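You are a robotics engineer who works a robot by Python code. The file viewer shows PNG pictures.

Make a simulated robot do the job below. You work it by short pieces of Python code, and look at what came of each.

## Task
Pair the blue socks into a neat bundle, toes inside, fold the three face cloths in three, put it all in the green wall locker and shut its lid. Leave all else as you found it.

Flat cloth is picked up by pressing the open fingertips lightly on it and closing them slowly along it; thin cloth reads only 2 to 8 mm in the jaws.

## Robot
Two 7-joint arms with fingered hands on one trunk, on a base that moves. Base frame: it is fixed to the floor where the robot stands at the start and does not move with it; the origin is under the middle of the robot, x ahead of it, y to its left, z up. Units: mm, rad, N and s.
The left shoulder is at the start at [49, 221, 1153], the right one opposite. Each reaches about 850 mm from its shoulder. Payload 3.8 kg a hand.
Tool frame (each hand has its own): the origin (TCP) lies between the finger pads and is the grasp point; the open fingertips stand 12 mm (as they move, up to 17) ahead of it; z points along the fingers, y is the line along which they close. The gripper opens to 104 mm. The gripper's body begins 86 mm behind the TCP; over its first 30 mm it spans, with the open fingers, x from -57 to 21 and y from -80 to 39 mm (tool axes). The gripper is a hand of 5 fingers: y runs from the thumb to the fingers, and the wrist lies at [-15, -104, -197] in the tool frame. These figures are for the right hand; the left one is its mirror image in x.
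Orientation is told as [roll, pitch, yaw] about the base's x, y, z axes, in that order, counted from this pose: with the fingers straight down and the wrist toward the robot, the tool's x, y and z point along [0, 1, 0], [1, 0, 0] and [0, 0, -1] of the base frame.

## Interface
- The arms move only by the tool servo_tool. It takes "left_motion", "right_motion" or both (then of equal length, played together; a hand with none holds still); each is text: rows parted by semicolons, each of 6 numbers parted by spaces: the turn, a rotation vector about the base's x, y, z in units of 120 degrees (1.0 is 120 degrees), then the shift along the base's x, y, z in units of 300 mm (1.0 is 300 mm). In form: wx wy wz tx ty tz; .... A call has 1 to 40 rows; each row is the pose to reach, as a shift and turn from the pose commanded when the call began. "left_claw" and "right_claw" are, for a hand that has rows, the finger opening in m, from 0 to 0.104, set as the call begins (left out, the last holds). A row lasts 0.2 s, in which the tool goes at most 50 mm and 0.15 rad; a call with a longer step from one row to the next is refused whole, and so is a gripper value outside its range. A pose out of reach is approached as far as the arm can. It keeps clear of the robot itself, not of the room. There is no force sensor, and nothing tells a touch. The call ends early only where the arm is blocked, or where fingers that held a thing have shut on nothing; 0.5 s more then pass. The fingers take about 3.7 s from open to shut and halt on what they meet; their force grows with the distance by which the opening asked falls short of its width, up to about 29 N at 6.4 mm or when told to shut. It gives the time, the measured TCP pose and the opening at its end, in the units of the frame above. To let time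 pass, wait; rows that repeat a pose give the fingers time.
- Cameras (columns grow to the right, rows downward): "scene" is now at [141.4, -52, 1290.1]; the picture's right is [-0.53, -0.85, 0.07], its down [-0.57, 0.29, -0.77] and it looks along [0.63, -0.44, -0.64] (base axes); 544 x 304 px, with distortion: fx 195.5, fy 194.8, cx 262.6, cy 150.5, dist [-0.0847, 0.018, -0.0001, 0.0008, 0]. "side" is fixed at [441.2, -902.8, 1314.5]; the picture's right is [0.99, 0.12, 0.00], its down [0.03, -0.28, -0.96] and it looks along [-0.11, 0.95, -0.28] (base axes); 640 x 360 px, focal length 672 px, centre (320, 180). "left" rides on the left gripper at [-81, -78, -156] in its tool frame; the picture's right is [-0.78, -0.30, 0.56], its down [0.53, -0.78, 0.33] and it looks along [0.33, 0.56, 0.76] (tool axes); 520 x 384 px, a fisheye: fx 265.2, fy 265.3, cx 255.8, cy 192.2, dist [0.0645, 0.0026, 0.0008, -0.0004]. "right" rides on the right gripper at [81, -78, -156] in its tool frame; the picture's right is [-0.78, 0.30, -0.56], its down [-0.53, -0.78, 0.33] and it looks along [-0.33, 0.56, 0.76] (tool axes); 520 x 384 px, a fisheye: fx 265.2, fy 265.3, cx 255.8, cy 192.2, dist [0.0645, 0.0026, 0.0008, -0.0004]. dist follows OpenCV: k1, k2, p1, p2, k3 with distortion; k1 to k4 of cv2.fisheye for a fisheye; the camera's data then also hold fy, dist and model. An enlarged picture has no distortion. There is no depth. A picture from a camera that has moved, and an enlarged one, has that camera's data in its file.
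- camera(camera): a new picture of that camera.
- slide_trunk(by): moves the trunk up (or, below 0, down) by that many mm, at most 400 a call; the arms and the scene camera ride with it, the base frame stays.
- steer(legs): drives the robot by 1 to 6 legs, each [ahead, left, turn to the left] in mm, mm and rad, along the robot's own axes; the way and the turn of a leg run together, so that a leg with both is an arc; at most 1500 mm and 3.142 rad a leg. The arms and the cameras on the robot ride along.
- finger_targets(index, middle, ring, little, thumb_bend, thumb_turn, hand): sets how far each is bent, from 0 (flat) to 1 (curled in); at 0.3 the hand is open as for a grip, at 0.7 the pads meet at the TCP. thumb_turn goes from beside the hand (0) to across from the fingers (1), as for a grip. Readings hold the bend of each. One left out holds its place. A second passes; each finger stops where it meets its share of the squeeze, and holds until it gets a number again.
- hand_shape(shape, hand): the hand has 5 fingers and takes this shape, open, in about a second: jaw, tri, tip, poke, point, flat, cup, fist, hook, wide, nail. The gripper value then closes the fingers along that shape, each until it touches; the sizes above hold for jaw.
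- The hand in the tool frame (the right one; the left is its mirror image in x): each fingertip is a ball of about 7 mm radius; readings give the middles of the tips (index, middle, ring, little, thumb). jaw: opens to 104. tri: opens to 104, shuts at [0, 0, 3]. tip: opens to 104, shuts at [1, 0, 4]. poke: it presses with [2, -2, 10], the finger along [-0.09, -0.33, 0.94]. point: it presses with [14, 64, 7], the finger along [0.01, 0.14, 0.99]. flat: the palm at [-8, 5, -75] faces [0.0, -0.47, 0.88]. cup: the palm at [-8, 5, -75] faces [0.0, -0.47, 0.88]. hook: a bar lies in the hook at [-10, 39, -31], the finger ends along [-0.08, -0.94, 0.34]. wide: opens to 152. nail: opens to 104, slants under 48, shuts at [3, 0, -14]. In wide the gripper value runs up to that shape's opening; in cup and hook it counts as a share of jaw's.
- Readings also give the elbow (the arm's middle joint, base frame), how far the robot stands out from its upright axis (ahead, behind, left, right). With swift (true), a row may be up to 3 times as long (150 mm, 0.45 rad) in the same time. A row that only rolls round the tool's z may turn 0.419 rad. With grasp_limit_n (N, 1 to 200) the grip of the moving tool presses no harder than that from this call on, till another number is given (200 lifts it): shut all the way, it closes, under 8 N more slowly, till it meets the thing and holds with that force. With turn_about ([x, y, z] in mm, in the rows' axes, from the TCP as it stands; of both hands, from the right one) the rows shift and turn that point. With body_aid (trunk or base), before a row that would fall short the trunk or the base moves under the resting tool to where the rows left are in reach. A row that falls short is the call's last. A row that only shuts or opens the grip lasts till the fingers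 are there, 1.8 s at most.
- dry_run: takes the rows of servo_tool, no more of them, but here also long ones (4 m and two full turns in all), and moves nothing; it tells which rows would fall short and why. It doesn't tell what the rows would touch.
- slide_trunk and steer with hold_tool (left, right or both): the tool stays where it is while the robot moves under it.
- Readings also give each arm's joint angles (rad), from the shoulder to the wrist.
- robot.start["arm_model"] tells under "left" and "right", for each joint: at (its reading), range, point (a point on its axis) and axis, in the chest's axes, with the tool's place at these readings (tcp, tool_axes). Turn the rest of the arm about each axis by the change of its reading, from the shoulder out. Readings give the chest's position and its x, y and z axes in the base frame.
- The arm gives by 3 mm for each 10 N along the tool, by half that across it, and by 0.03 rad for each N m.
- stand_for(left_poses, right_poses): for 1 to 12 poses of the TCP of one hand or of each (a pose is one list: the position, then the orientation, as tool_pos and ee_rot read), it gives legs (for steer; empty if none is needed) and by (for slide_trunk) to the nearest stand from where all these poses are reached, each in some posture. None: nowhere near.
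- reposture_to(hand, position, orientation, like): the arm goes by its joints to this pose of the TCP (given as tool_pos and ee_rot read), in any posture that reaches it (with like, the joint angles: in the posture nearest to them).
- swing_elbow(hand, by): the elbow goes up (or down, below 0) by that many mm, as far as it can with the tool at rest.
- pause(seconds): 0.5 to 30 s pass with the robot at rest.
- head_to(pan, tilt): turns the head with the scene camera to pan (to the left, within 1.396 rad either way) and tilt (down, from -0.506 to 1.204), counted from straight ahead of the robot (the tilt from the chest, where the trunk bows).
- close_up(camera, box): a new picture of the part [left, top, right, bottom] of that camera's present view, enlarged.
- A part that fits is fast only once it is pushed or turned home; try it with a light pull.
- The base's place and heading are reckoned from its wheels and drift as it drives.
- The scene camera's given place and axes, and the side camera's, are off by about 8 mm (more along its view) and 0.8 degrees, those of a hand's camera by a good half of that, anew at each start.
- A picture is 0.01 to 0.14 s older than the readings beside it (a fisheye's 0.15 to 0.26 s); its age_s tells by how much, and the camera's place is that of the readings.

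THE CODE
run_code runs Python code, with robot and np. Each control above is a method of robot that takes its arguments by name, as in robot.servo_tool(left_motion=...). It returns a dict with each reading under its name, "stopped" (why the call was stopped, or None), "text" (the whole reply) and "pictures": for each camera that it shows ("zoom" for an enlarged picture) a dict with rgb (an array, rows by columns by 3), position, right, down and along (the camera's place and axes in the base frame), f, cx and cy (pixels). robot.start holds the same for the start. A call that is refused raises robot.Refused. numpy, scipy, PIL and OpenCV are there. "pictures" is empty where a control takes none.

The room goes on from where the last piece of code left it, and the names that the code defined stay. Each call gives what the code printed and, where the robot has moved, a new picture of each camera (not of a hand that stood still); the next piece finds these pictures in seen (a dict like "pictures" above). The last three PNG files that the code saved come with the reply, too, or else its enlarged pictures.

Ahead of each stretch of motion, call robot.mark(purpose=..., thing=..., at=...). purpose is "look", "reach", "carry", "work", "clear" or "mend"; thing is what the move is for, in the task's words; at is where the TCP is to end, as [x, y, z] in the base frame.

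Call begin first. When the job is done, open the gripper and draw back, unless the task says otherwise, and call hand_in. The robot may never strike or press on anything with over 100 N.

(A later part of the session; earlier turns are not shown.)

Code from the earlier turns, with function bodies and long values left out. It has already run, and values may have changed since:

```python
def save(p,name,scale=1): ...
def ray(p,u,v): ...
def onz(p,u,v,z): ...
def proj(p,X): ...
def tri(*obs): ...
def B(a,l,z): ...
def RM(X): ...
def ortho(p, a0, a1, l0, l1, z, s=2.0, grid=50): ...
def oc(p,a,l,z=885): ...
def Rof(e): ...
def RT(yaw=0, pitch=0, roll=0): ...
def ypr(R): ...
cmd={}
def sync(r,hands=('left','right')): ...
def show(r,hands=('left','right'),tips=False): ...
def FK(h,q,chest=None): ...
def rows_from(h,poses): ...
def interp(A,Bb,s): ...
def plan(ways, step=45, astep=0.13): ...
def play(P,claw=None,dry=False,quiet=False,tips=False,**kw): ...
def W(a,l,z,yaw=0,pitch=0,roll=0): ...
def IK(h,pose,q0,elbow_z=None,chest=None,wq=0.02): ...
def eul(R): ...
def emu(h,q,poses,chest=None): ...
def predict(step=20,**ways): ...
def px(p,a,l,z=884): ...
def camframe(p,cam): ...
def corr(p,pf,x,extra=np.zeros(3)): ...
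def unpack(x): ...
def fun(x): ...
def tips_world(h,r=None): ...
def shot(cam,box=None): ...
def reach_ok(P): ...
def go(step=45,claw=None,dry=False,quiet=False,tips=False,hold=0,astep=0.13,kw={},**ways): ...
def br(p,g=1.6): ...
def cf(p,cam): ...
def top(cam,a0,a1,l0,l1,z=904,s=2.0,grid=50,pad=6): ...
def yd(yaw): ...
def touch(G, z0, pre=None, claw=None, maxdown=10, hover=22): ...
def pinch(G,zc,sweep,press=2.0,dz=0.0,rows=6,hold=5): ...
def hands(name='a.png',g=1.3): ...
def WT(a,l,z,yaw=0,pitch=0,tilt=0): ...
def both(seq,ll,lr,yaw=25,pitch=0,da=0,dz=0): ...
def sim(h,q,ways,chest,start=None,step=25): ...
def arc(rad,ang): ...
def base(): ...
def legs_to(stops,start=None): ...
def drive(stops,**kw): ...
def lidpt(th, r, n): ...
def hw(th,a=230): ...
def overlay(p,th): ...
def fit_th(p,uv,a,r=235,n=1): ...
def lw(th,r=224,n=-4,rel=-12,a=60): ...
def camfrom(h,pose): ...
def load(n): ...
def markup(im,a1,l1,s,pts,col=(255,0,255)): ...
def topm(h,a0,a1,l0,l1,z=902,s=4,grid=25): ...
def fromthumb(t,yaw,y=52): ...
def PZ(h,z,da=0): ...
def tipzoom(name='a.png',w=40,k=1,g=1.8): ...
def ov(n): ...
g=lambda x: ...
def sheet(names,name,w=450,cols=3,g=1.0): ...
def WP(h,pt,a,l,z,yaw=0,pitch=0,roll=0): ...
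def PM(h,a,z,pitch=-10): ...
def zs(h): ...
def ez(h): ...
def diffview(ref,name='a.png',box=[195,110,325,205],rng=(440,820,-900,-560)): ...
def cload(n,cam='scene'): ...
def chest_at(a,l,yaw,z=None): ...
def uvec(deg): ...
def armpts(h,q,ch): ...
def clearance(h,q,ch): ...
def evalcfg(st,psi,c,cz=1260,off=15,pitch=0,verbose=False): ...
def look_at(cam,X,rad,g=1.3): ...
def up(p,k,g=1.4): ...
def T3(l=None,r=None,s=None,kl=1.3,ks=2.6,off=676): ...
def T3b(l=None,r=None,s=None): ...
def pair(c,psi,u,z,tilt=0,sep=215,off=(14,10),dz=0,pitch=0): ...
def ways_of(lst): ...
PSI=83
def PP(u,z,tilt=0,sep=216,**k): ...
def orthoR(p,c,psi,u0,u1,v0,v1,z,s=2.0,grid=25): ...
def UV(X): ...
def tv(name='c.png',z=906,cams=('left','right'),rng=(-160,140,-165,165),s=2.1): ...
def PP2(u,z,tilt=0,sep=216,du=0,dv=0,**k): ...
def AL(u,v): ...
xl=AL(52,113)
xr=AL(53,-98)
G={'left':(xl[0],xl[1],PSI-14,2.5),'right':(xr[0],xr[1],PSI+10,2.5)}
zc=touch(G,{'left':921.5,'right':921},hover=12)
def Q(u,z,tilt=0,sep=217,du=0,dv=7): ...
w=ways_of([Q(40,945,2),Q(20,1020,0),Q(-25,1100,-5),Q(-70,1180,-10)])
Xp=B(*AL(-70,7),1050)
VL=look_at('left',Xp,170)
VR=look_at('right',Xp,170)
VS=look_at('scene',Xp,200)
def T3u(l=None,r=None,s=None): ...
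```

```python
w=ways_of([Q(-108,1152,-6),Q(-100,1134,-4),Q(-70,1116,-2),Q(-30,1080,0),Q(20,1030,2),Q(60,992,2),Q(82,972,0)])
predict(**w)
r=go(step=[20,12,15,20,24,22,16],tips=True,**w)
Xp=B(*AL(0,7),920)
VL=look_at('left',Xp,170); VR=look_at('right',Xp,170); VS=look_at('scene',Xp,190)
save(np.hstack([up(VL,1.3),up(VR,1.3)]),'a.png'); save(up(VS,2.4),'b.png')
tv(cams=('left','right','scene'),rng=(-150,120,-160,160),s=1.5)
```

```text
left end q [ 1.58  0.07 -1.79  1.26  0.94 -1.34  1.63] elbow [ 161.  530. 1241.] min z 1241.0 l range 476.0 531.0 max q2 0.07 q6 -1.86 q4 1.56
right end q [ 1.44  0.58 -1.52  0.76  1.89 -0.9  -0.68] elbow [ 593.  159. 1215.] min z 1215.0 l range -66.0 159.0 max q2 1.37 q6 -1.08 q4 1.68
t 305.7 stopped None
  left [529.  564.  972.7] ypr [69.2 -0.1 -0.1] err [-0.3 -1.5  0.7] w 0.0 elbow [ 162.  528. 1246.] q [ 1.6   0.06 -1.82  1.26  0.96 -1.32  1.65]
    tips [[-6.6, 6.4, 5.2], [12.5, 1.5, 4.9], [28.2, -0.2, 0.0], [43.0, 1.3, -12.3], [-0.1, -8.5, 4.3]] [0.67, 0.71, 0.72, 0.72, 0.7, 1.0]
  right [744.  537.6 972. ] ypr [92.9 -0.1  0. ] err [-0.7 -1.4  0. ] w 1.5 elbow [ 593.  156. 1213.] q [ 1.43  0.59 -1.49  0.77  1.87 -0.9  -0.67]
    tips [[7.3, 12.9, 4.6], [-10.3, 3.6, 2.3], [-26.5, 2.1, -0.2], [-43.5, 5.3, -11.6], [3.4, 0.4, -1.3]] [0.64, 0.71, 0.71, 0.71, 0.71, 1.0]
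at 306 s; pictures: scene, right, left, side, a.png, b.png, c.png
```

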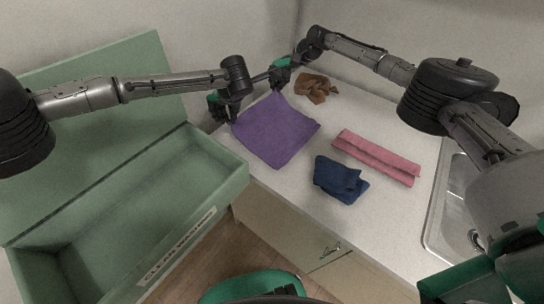

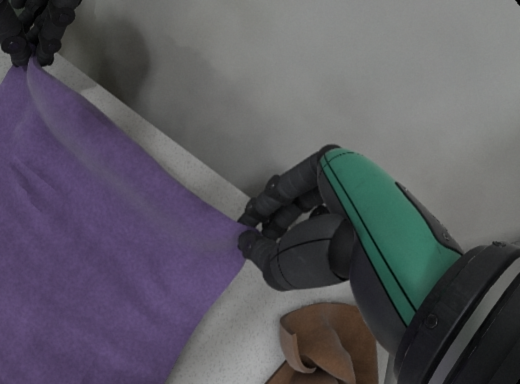

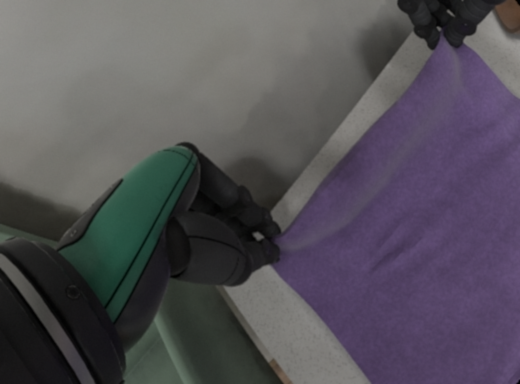

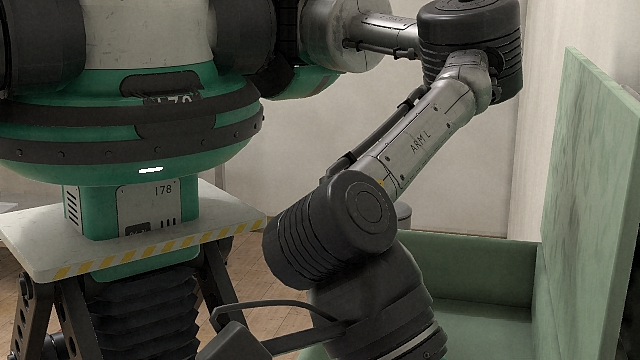

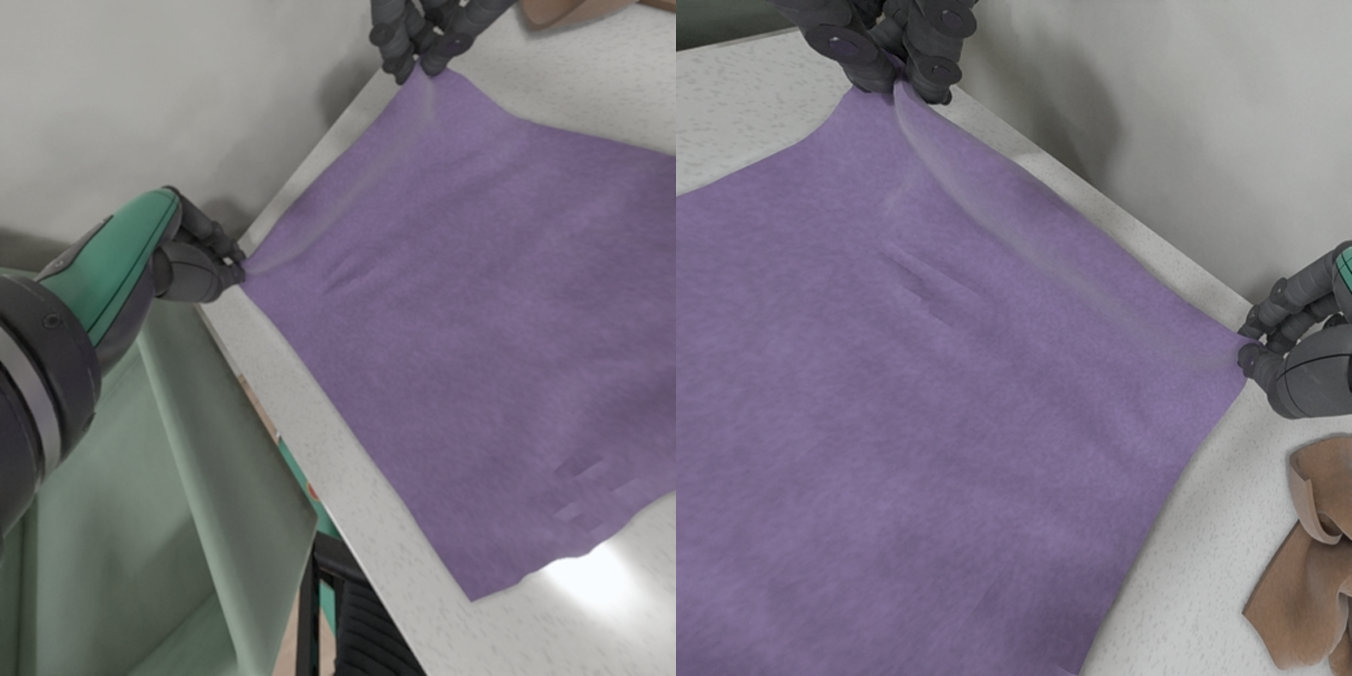

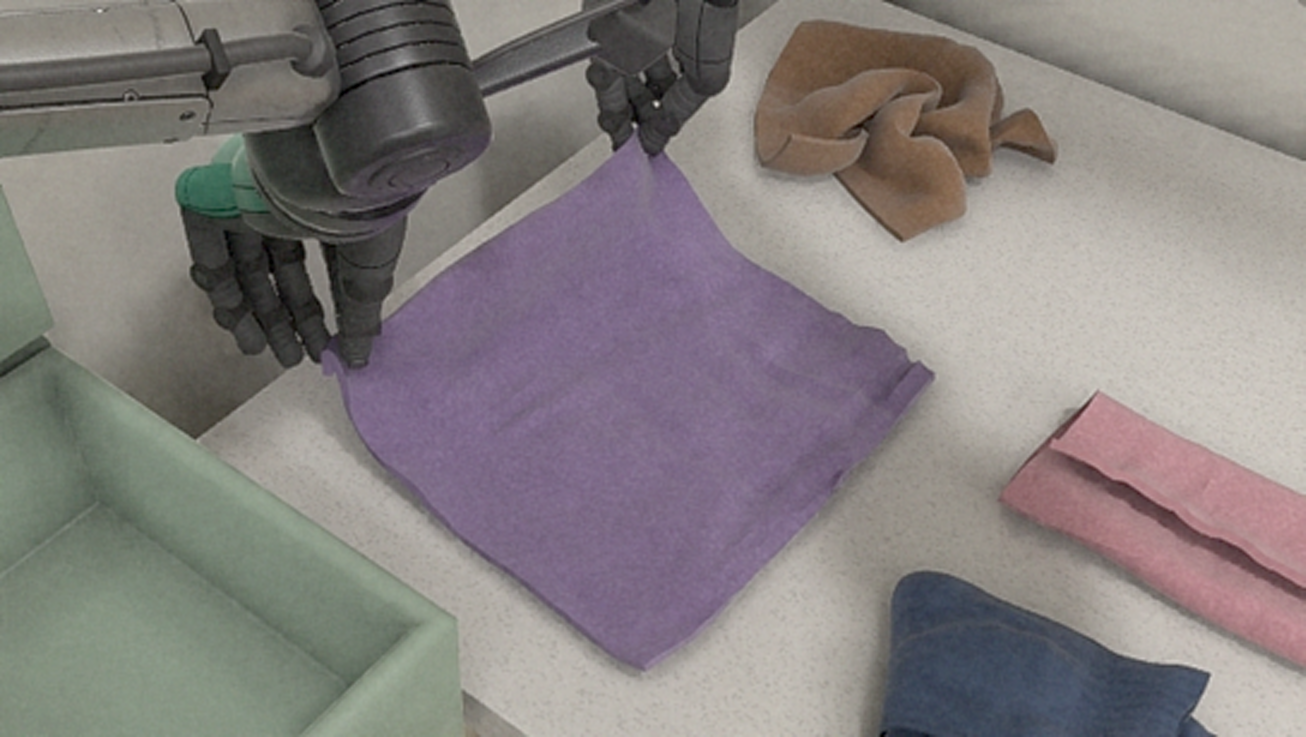

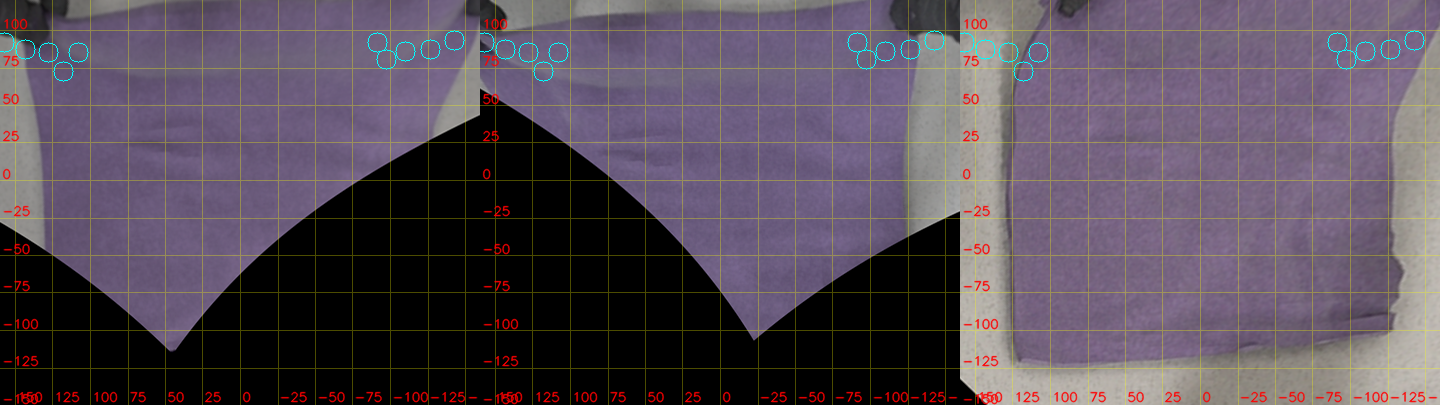

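```python
w=ways_of([Q(60,978,-6),Q(35,970,-14),Q(15,955,-20),Q(6,941,-18)])
predict(**w)
r=go(step=15,quiet=True,**w)
w=ways_of([Q(4,945,-12,219),Q(0,964,-4,221)])
r=go(step=4,claw=50,hold=1,tips=True,**w)
Xp=B(*AL(-20,7),920)
VL=look_at('left',Xp,170); VR=look_at('right',Xp,170); VS=look_at('scene',Xp,190)
save(np.hstack([up(VL,1.3),up(VR,1.3)]),'a.png'); save(up(VS,2.4),'b.png')
tv(cams=('left','right','scene'),rng=(-150,120,-160,160),s=1.5,z=909)
```

```text
left end q [ 1.57 -0.13 -2.    1.4   0.71 -1.56  2.  ] elbow [ 200.  490. 1233.] min z 1233.0 l range 490.0 526.0 max q2 0.05 q6 -1.57 q4 1.42
right end q [ 1.13  1.03 -1.35  1.33  2.04 -0.49 -0.87] elbow [ 613.   17. 1183.] min z 1183.0 l range 17.0 130.0 max q2 1.03 q6 -0.84 q4 1.34
t 310.5 stopped None
  left [516.6 482.6 964. ] ypr [68.9 -3.8  0.8] err [-0.7 -1.7  0. ] w 50.3 elbow [ 166.  515. 1189.] q [ 1.38  0.03 -1.62  1.46  0.64 -1.62  1.73]
    tips [[-5.8, 31.8, 4.3], [11.1, 31.8, 3.9], [26.2, 32.7, 0.4], [42.8, 34.2, -12.5], [-0.1, -33.3, 3.5]] [0.51, 0.51, 0.51, 0.51, 0.51, 1.0]
  right [736.1 456.4 964.1] ypr [93.  -3.8 -0.7] err [-0.6 -1.   0.1] w 50.3 elbow [ 619.   45. 1213.] q [ 1.36  0.97 -1.49  1.28  1.83 -0.76 -0.58]
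    tips [[6.2, 32.2, 3.6], [-10.6, 32.6, 3.8], [-27.1, 32.5, -0.3], [-43.0, 34.2, -11.9], [-0.2, -34.0, 3.1]] [0.51, 0.51, 0.51, 0.51, 0.51, 1.0]
at 311 s; pictures: scene, right, left, side, a.png, b.png, c.png
```

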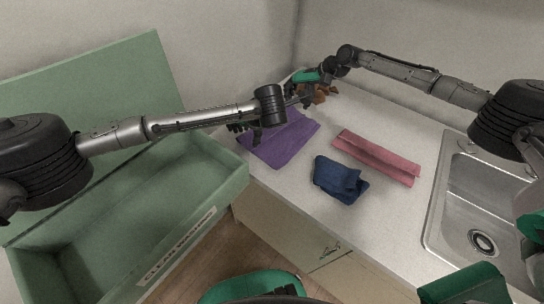

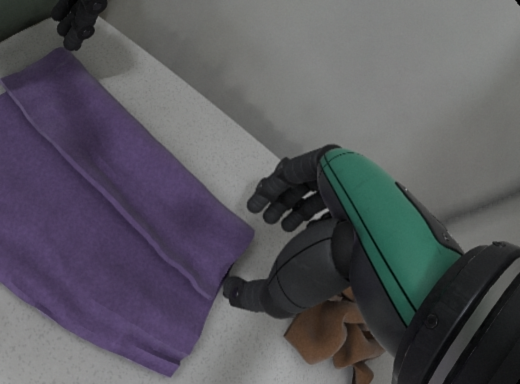

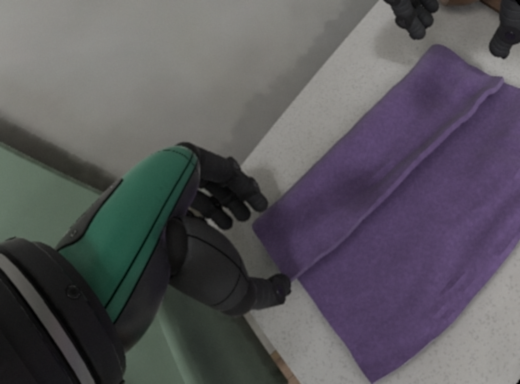

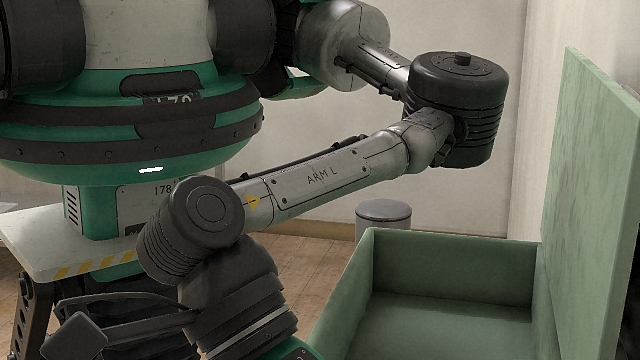

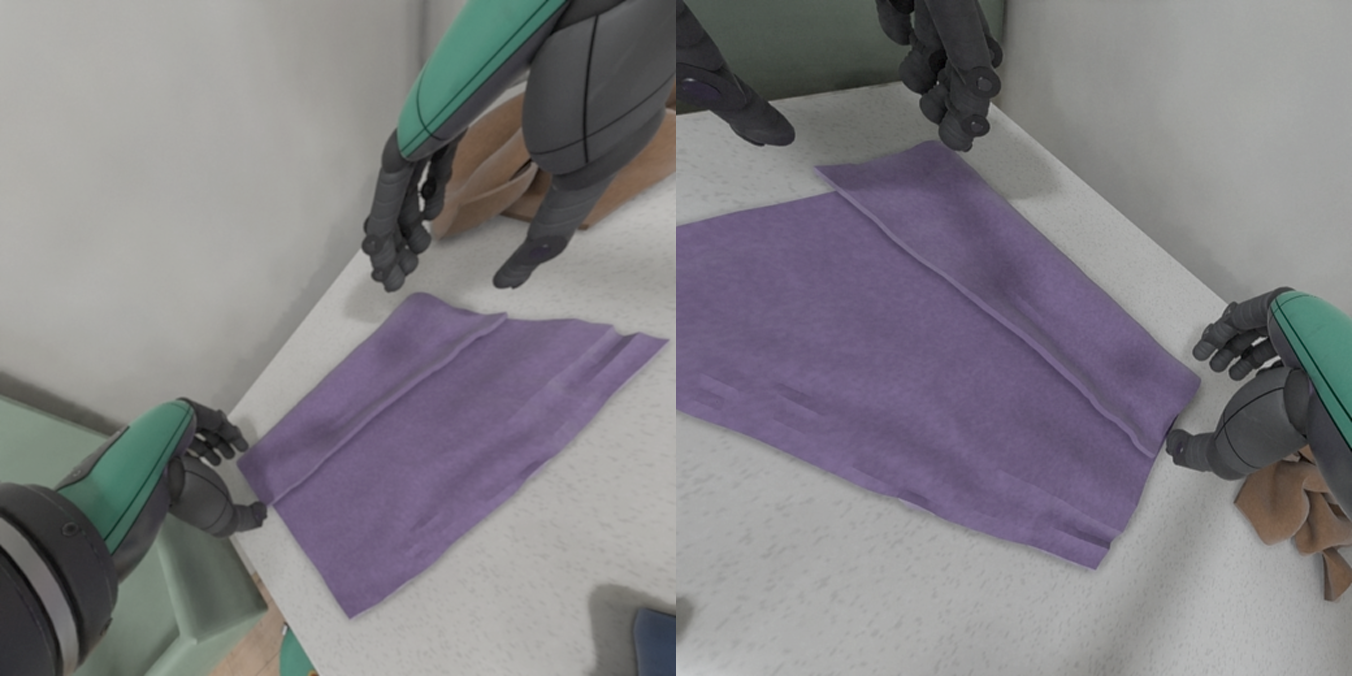

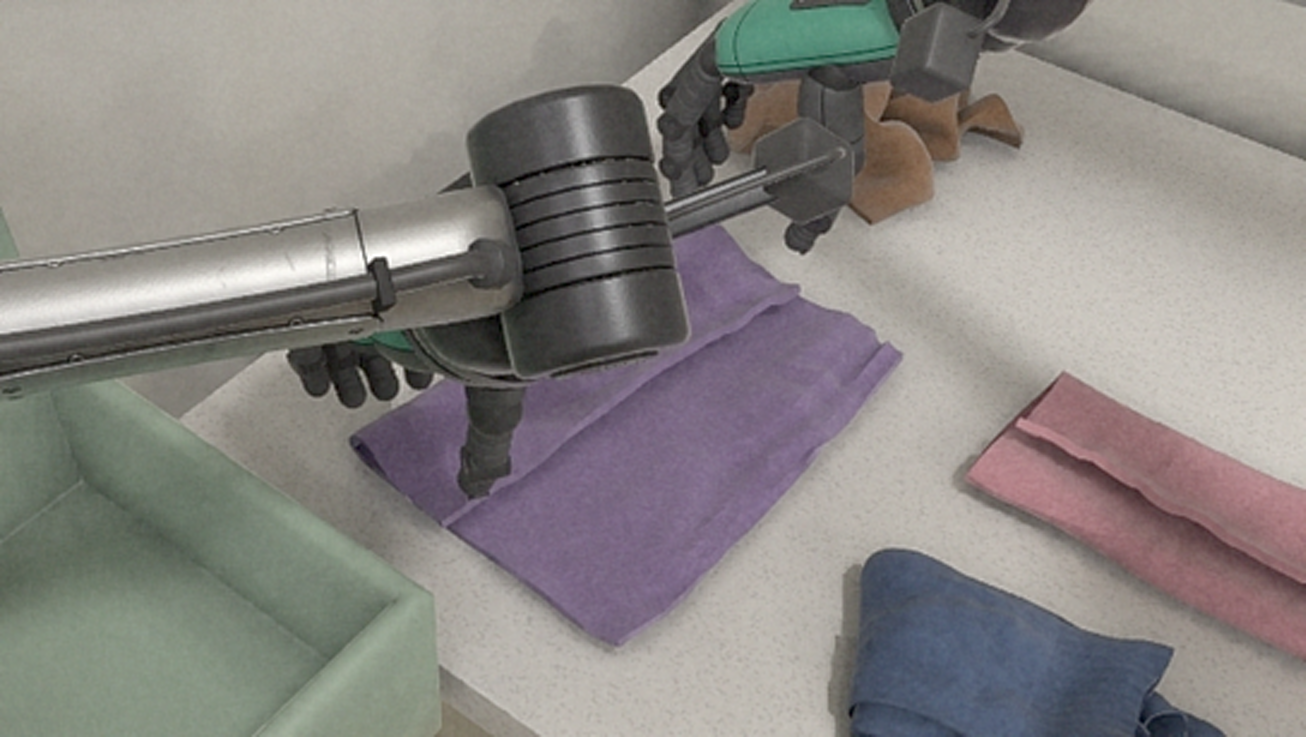

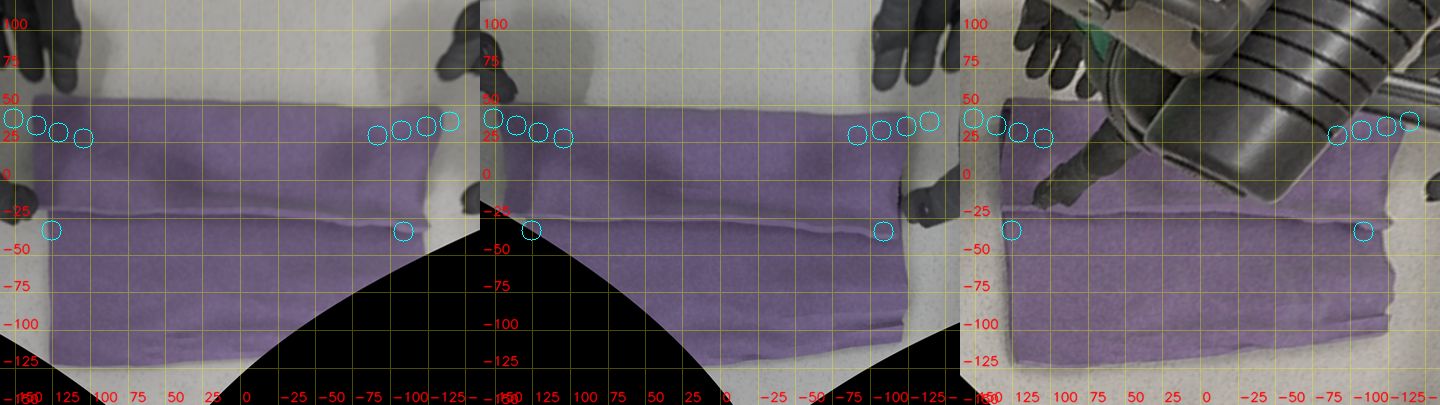

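```python
xl=AL(-107,103); xr=AL(-92,-96)
G={'left':(xl[0],xl[1],PSI-16,-1.5),'right':(xr[0],xr[1],PSI+12,-1.5)}
ml=AL(-65,108); mr=AL(-55,-99)
wl=[W(*ml,962,PSI-15,-2),W(*xl,940,PSI-16,-1.5)]; wr=[W(*mr,962,PSI+11,-2),W(*xr,940,PSI+12,-1.5)]
predict(left=wl,right=wr)
robot.mark(purpose='reach',thing='purple face cloth',at=list(B(*AL(-100,4),921)))
r=go(step=[35,25],claw=36,left=wl,right=wr,tips=True)
tv(rng=(-160,60,-165,165),z=906)
hands('a.png')
```

```text
left end q [ 1.3  -0.15 -1.66  1.47  0.63 -1.7   1.86] elbow [ 197.  474. 1168.] min z 1168.0 l range 474.0 510.0 max q2 0.0 q6 -1.7 q4 1.48
right end q [ 1.29  1.23 -1.52  1.54  1.86 -0.73 -0.63] elbow [ 613.  -31. 1220.] min z 1214.0 l range -31.0 34.0 max q2 1.23 q6 -0.77 q4 1.54
t 311.9 stopped None
  left [518.5 374.6 940.6] ypr [67.1 -1.7 -0.1] err [-0.3 -1.7  0.6] w 34.8 elbow [ 197.  472. 1164.] q [ 1.29 -0.15 -1.65  1.47  0.61 -1.72  1.86]
    tips [[-5.7, 25.3, 3.4], [11.6, 24.8, 3.7], [27.2, 26.4, 0.0], [42.8, 27.8, -11.5], [-0.5, -24.8, 2.8]] [0.57, 0.56, 0.56, 0.56, 0.57, 1.0]
  right [716.4 366.9 940.2] ypr [95.  -1.5 -0.1] err [-1.7 -0.1  0.2] w 35.1 elbow [ 613.  -32. 1221.] q [ 1.31  1.24 -1.54  1.56  1.86 -0.72 -0.62]
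    tips [[5.7, 25.2, 4.7], [-11.0, 25.1, 3.9], [-26.7, 26.3, -0.4], [-44.1, 26.8, -12.3], [-0.4, -25.1, 3.0]] [0.56, 0.56, 0.56, 0.56, 0.56, 1.0]
at 312 s; pictures: scene, right, left, side, c.png, a.png
```

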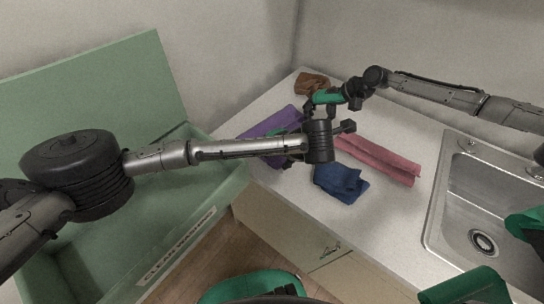

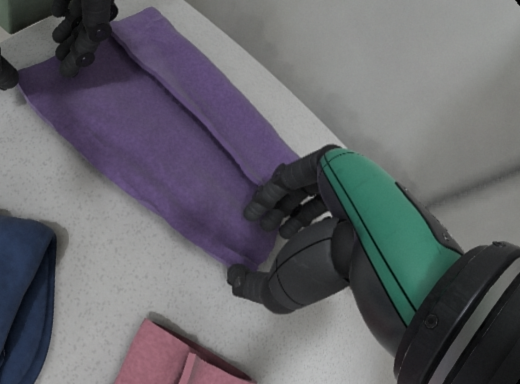

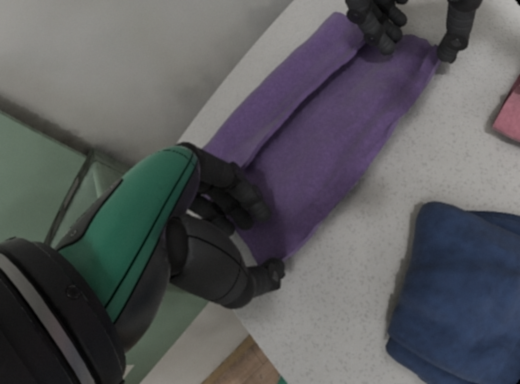

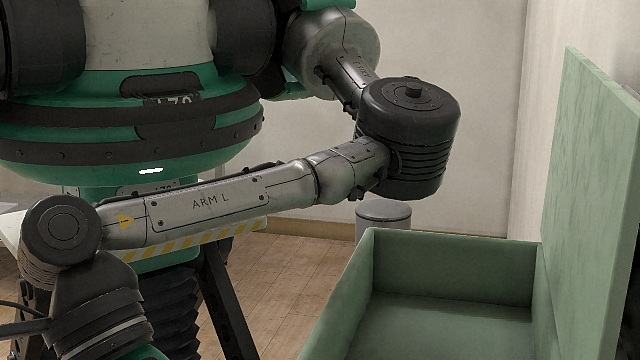

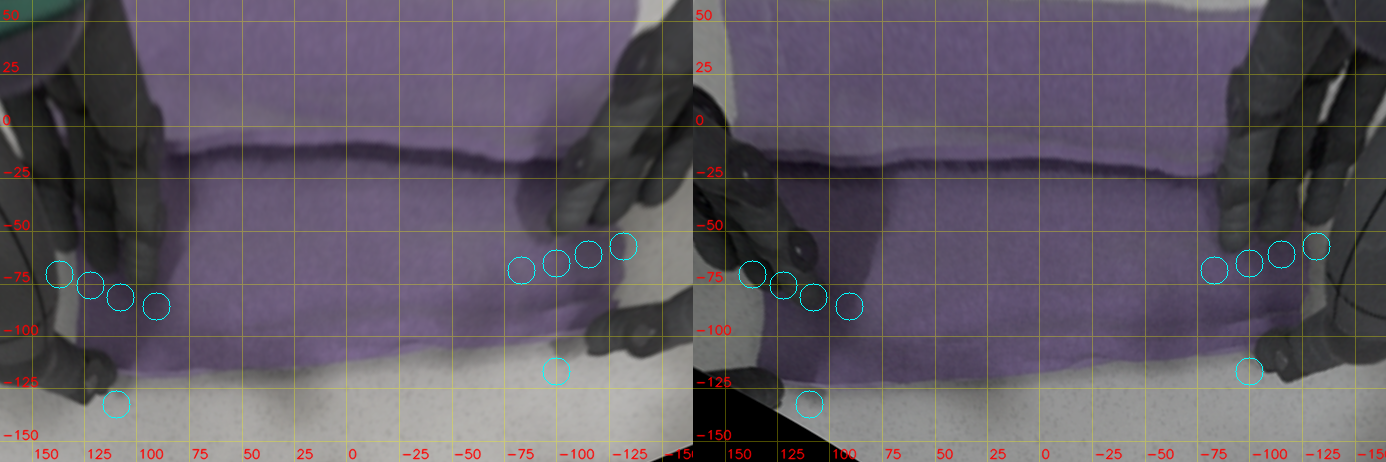

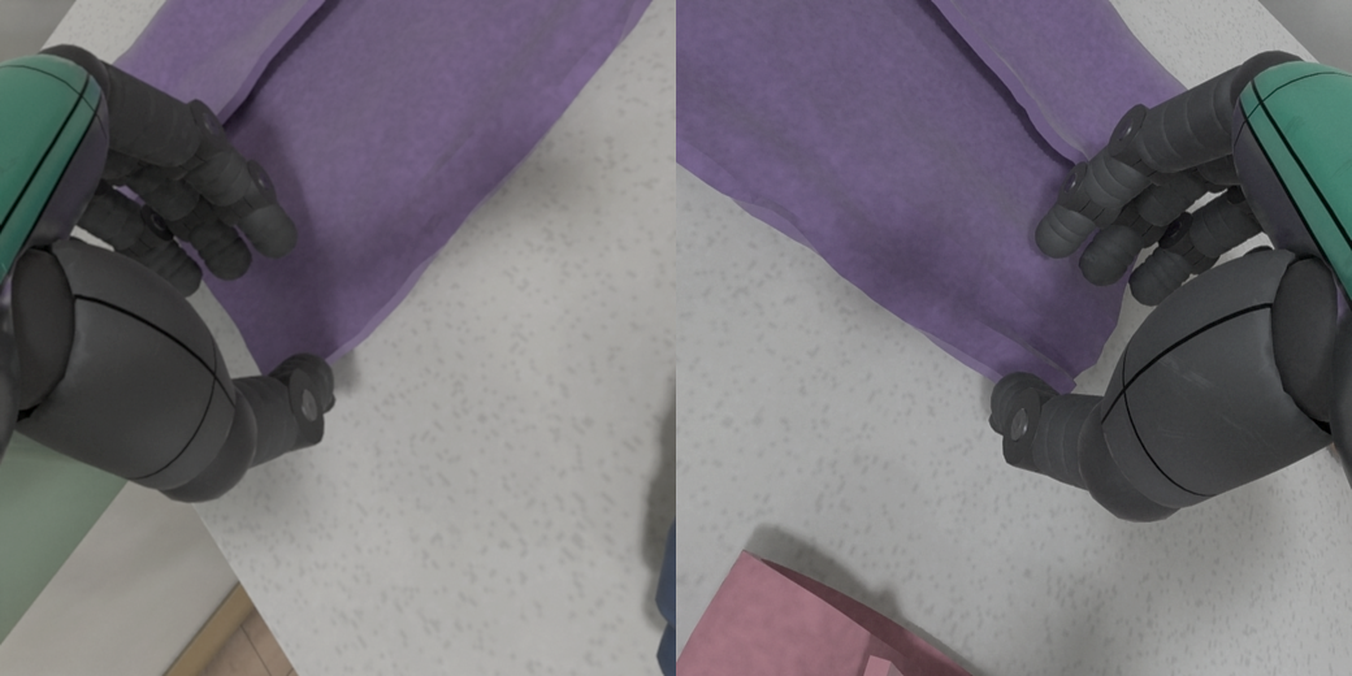

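```python
xl=AL(-102,103); xr=AL(-90,-98)
G={'left':(xl[0],xl[1],PSI-16,-1.5),'right':(xr[0],xr[1],PSI+12,-1.5)}
zc=touch(G,{'left':921.8,'right':920.3},hover=11)
robot.mark(purpose='work',thing='purple face cloth',at=list(B(*AL(-84,4),919)))
r=pinch(G,zc,12,press=2.2)
hands('a.png')
print([UV(cmd[h][0]) for h in G])
```

```text
t 313.2 stopped None
  left [518.7 379.8 922.3] ypr [67.  -1.9 -0. ] err [-0.6 -1.5  2.5] w 35.1 elbow [ 189.  467. 1143.] q [ 1.2  -0.14 -1.62  1.44  0.51 -1.7   1.82]
    tips [[-5.7, 25.3, 3.4], [11.6, 24.8, 3.7], [27.2, 26.4, 0.0], [42.8, 27.8, -11.5], [-0.2, -26.0, 2.3]] [0.56, 0.56, 0.56, 0.56, 0.57, 1.0]
  right [719.4 368.5 921.2] ypr [95.  -1.8 -0.3] err [-0.9 -0.3  2.9] w 37.0 elbow [ 613.  -25. 1215.] q [ 1.27  1.21 -1.54  1.51  1.88 -0.68 -0.67]
    tips [[5.5, 25.3, 2.3], [-11.0, 25.1, 3.9], [-26.7, 26.3, -0.4], [-44.1, 26.8, -12.3], [-0.4, -25.1, 3.0]] [0.57, 0.57, 0.56, 0.56, 0.55, 1.0]
t 315.6 stopped None
  left [523.6 390.1 923.2] ypr [67.1 -1.8 -0.2] err [-0.4 -2.2  3.1] w 0.0 elbow [ 189.  469. 1145.] q [ 1.21 -0.13 -1.61  1.41  0.51 -1.68  1.79]
    tips [[-7.5, 6.5, 5.1], [11.1, 5.2, 2.8], [27.5, 0.6, 1.0], [43.2, 1.0, -12.2], [-0.6, -9.2, 3.5]] [0.69, 0.71, 0.72, 0.72, 0.7, 1.0]
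  right [717.7 380.3 923.5] ypr [95.  -1.7 -0.3] err [-1.6 -0.3  4.5] w 0.0 elbow [ 615.  -16. 1213.] q [ 1.28  1.18 -1.54  1.48  1.86 -0.69 -0.64]
    tips [[4.2, -0.4, 3.9], [-11.3, 6.1, 5.0], [-27.4, -0.2, 0.2], [-42.2, 2.0, -12.4], [0.8, -6.4, 3.6]] [0.71, 0.69, 0.72, 0.72, 0.7, 1.0]
[array([-90.5,  99.7, 920.1]), array([-78.3, -95.5, 919. ])]
at 316 s; pictures: scene, right, left, side, a.png
```

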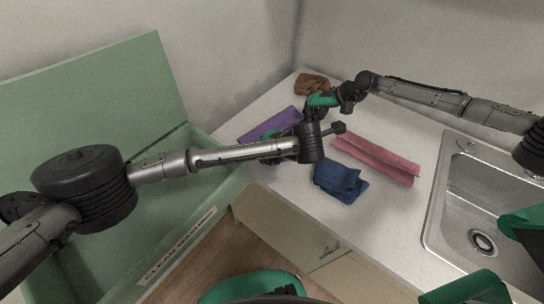

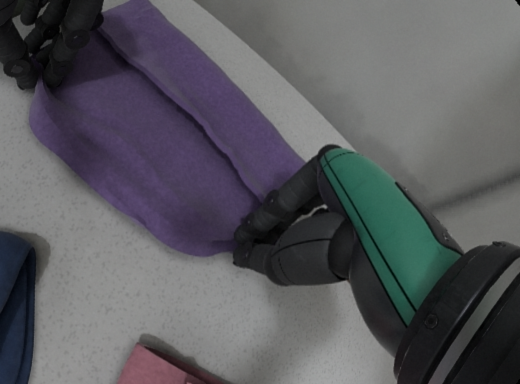

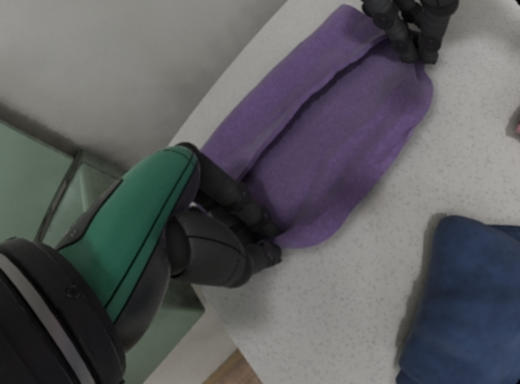

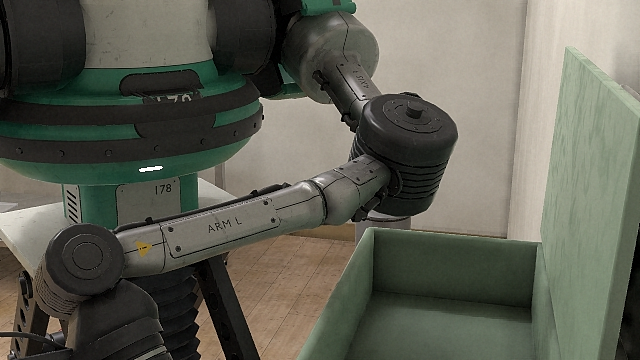

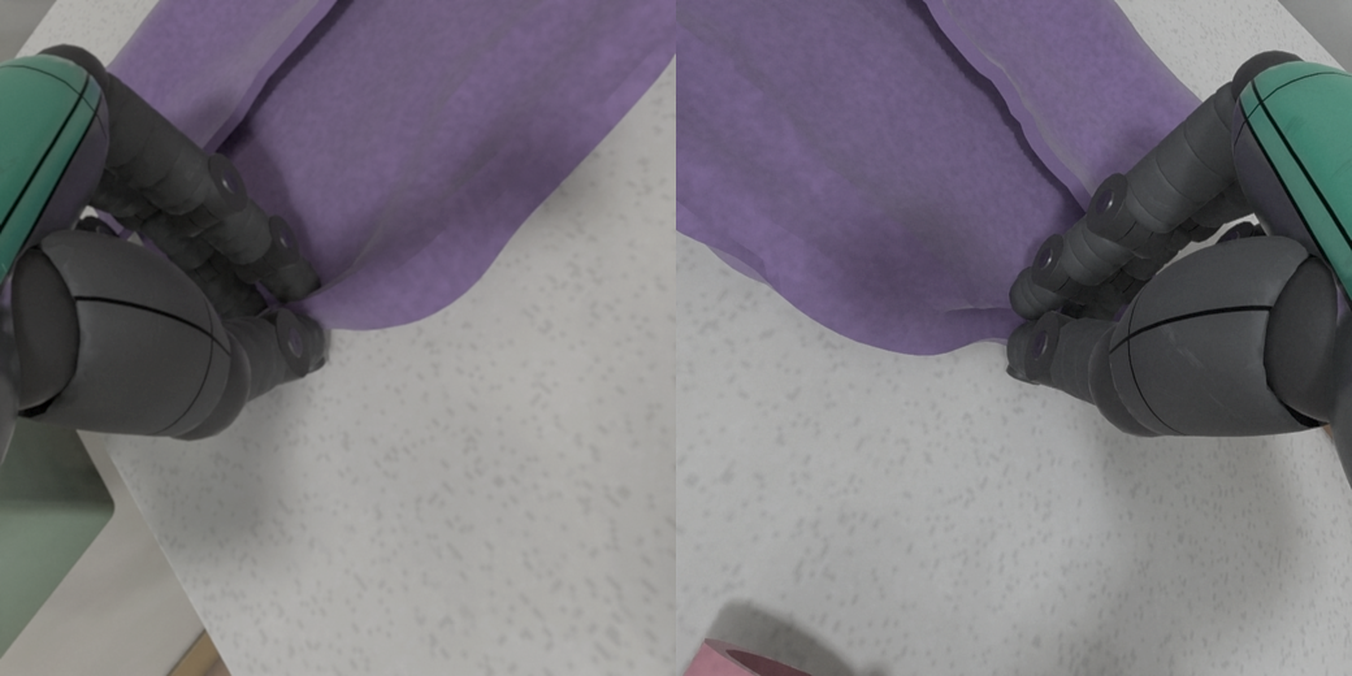

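```python
def Q2(ul,ur,z,tilt=0,sep=202,dv=2): return PP2((ul+ur)/2,z,tilt,sep,ul-ur,dv,off=(16,12))
w=ways_of([Q2(-90,-80,942,0,199),Q2(-66,-64,968,6)])
predict(**w)
robot.mark(purpose='work',thing='purple face cloth',at=list(B(*AL(16,4),946)))
r=go(step=[12,16],tips=True,**w)
Xp=B(*AL(-20,7),920)
VL=look_at('left',Xp,170); VR=look_at('right',Xp,170)
save(np.hstack([up(VL,1.3),up(VR,1.3)]),'a.png')
```

```text
left end q [ 1.26 -0.05 -1.47  1.44  0.66 -1.68  1.67] elbow [ 176.  491. 1162.] min z 1148.0 l range 471.0 491.0 max q2 -0.05 q6 -1.7 q4 1.44
right end q [ 1.42  1.08 -1.54  1.39  1.79 -0.94 -0.52] elbow [ 619.   16. 1228.] min z 1216.0 l range -15.0 16.0 max q2 1.17 q6 -0.94 q4 1.49
t 317.3 stopped None
  left [524.1 415.2 969. ] ypr [67.   5.7 -1.6] err [ 0.3 -1.9  1. ] w 0.0 elbow [ 178.  497. 1174.] q [ 1.31 -0.05 -1.51  1.45  0.72 -1.66  1.71]
    tips [[-7.1, 6.9, 4.9], [11.1, 5.2, 2.8], [27.5, 0.6, 1.0], [43.2, 1.0, -12.2], [-1.3, -7.7, 3.7]] [0.67, 0.71, 0.72, 0.72, 0.7, 1.0]
  right [723.8 393.4 968.9] ypr [95.1  5.8  1.2] err [-0.6 -1.   0.9] w 0.0 elbow [ 621.   13. 1227.] q [ 1.41  1.09 -1.52  1.41  1.78 -0.94 -0.51]
    tips [[7.3, 0.6, 3.4], [-11.8, 3.7, 1.6], [-28.3, 4.1, -0.1], [-41.9, 5.8, -12.2], [-0.7, 6.6, -1.5]] [0.71, 0.71, 0.71, 0.71, 0.75, 1.0]
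at 317 s; pictures: scene, right, left, side, a.png
```

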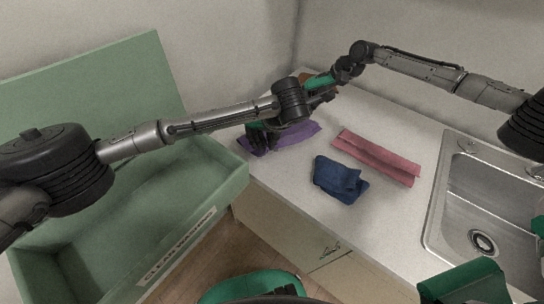

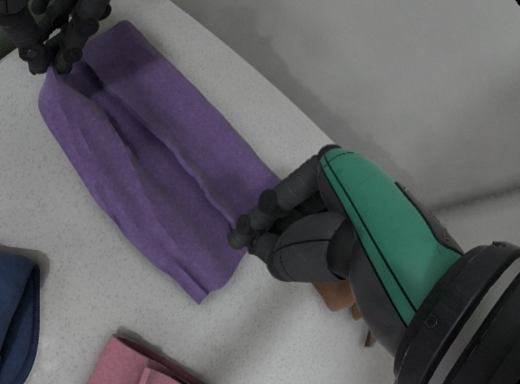

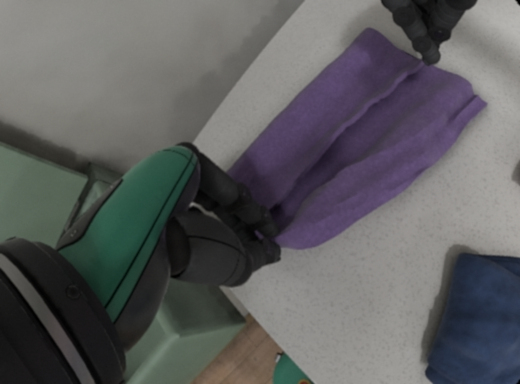

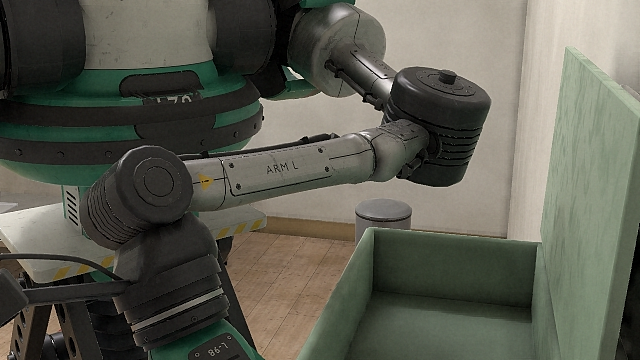

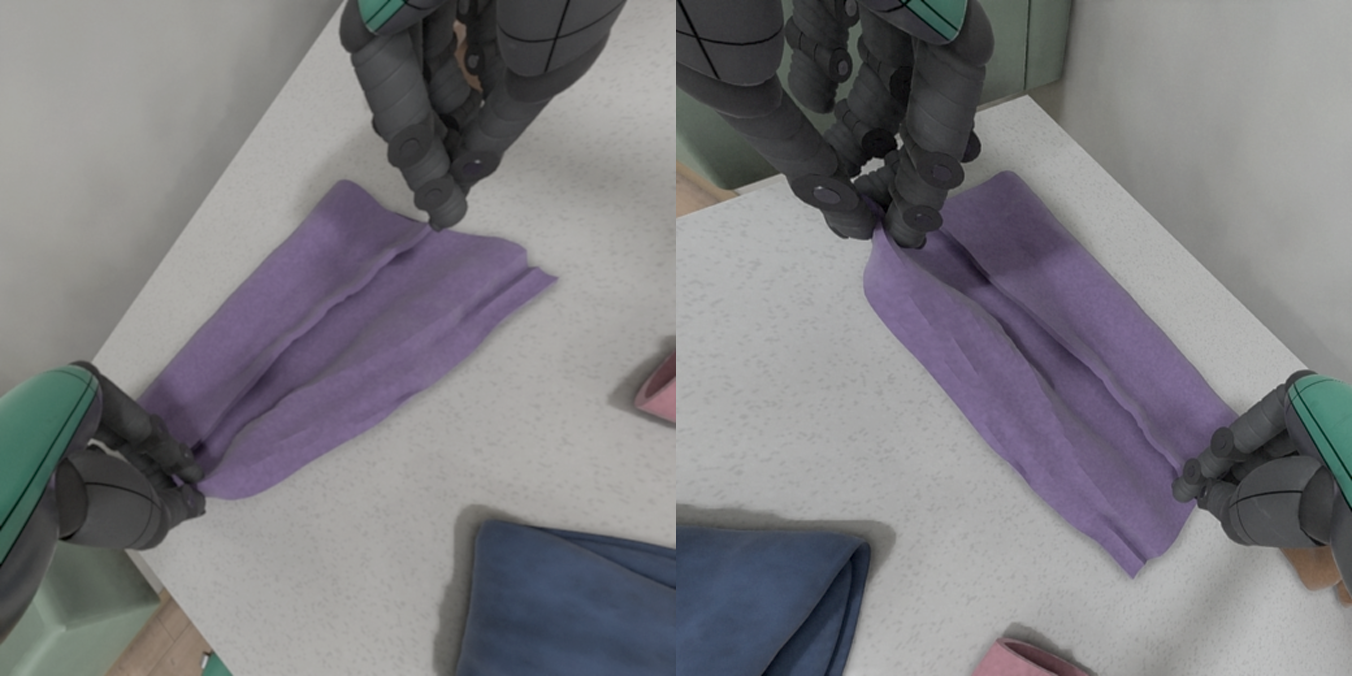

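```python
tv(rng=(-150,70,-165,165),z=906)
print(T3u((557,278),(1134,578)),T3u((410,395),(1026,477)))
```

```text
(array([-115.8, -114.7,  908.7]), [1.8, 1.8]) (array([-110.2,  -22. ,  918.2]), [2.1, 2.1])
at 317 s; pictures: c.png
```

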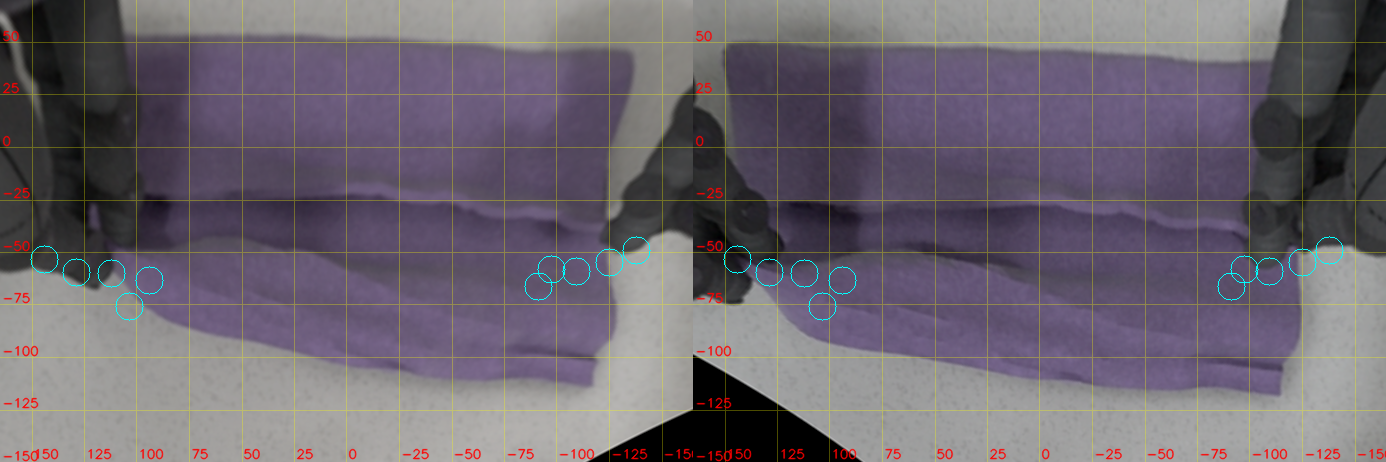

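```python
xr=AL(-94,-91)
G={'right':(xr[0],xr[1],PSI+12,-1.5)}
robot.mark(purpose='mend',thing='purple face cloth',at=list(B(*xr,920)))
r=go(step=[8,10],claw=47,hold=2,quiet=True,right=[W(*AL(-85,-94),958,PSI+12,0),W(*xr,940,PSI+12,-1.5)])
zc=touch(G,{'right':920.5},hover=11)
print(np.array([UV(x) for x in tips_world('right')]))
save(up(look_at('right',B(*xr,910),65),1.3),'b.png')
r=pinch(G,zc,10,press=2.2,hold=7)
save(np.hstack([up(look_at('right',B(*AL(-84,-89),915),55),1.3),up(look_at('left',B(*AL(-84,-89),915),55),1.3)]),'a.png')
```

```text
t 320.3 stopped None
  right [711.9 365.  921.1] ypr [95.  -1.7  0. ] err [-1.  -0.6  2.6] w 48.1 elbow [ 613.  -31. 1217.] q [ 1.29  1.23 -1.57  1.55  1.87 -0.67 -0.64]
    tips [[6.1, 30.8, 4.3], [-11.0, 31.1, 2.8], [-27.9, 30.6, 0.1], [-43.7, 33.3, -11.9], [-0.5, -30.8, 3.2]] [0.53, 0.52, 0.52, 0.52, 0.51, 1.0]
[[ -65.8  -77.7  917.7]
 [ -62.   -94.4  919.2]
 [ -59.  -111.1  921.9]
 [ -53.5 -126.   934. ]
 [-124.7  -97.   917. ]]
t 323.3 stopped None
  right [711.  375.6 922.3] ypr [95.  -1.7  0. ] err [-1.   0.1  3.4] w 0.0 elbow [ 614.  -22. 1216.] q [ 1.3   1.2  -1.57  1.53  1.86 -0.67 -0.62]
    tips [[6.0, 7.1, 5.0], [-9.6, 4.4, 3.8], [-28.1, -0.3, 1.2], [-42.8, 1.0, -11.7], [1.3, -9.9, 2.8]] [0.67, 0.71, 0.72, 0.72, 0.69, 1.0]
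at 323 s; pictures: scene, right, side, b.png, a.png
```

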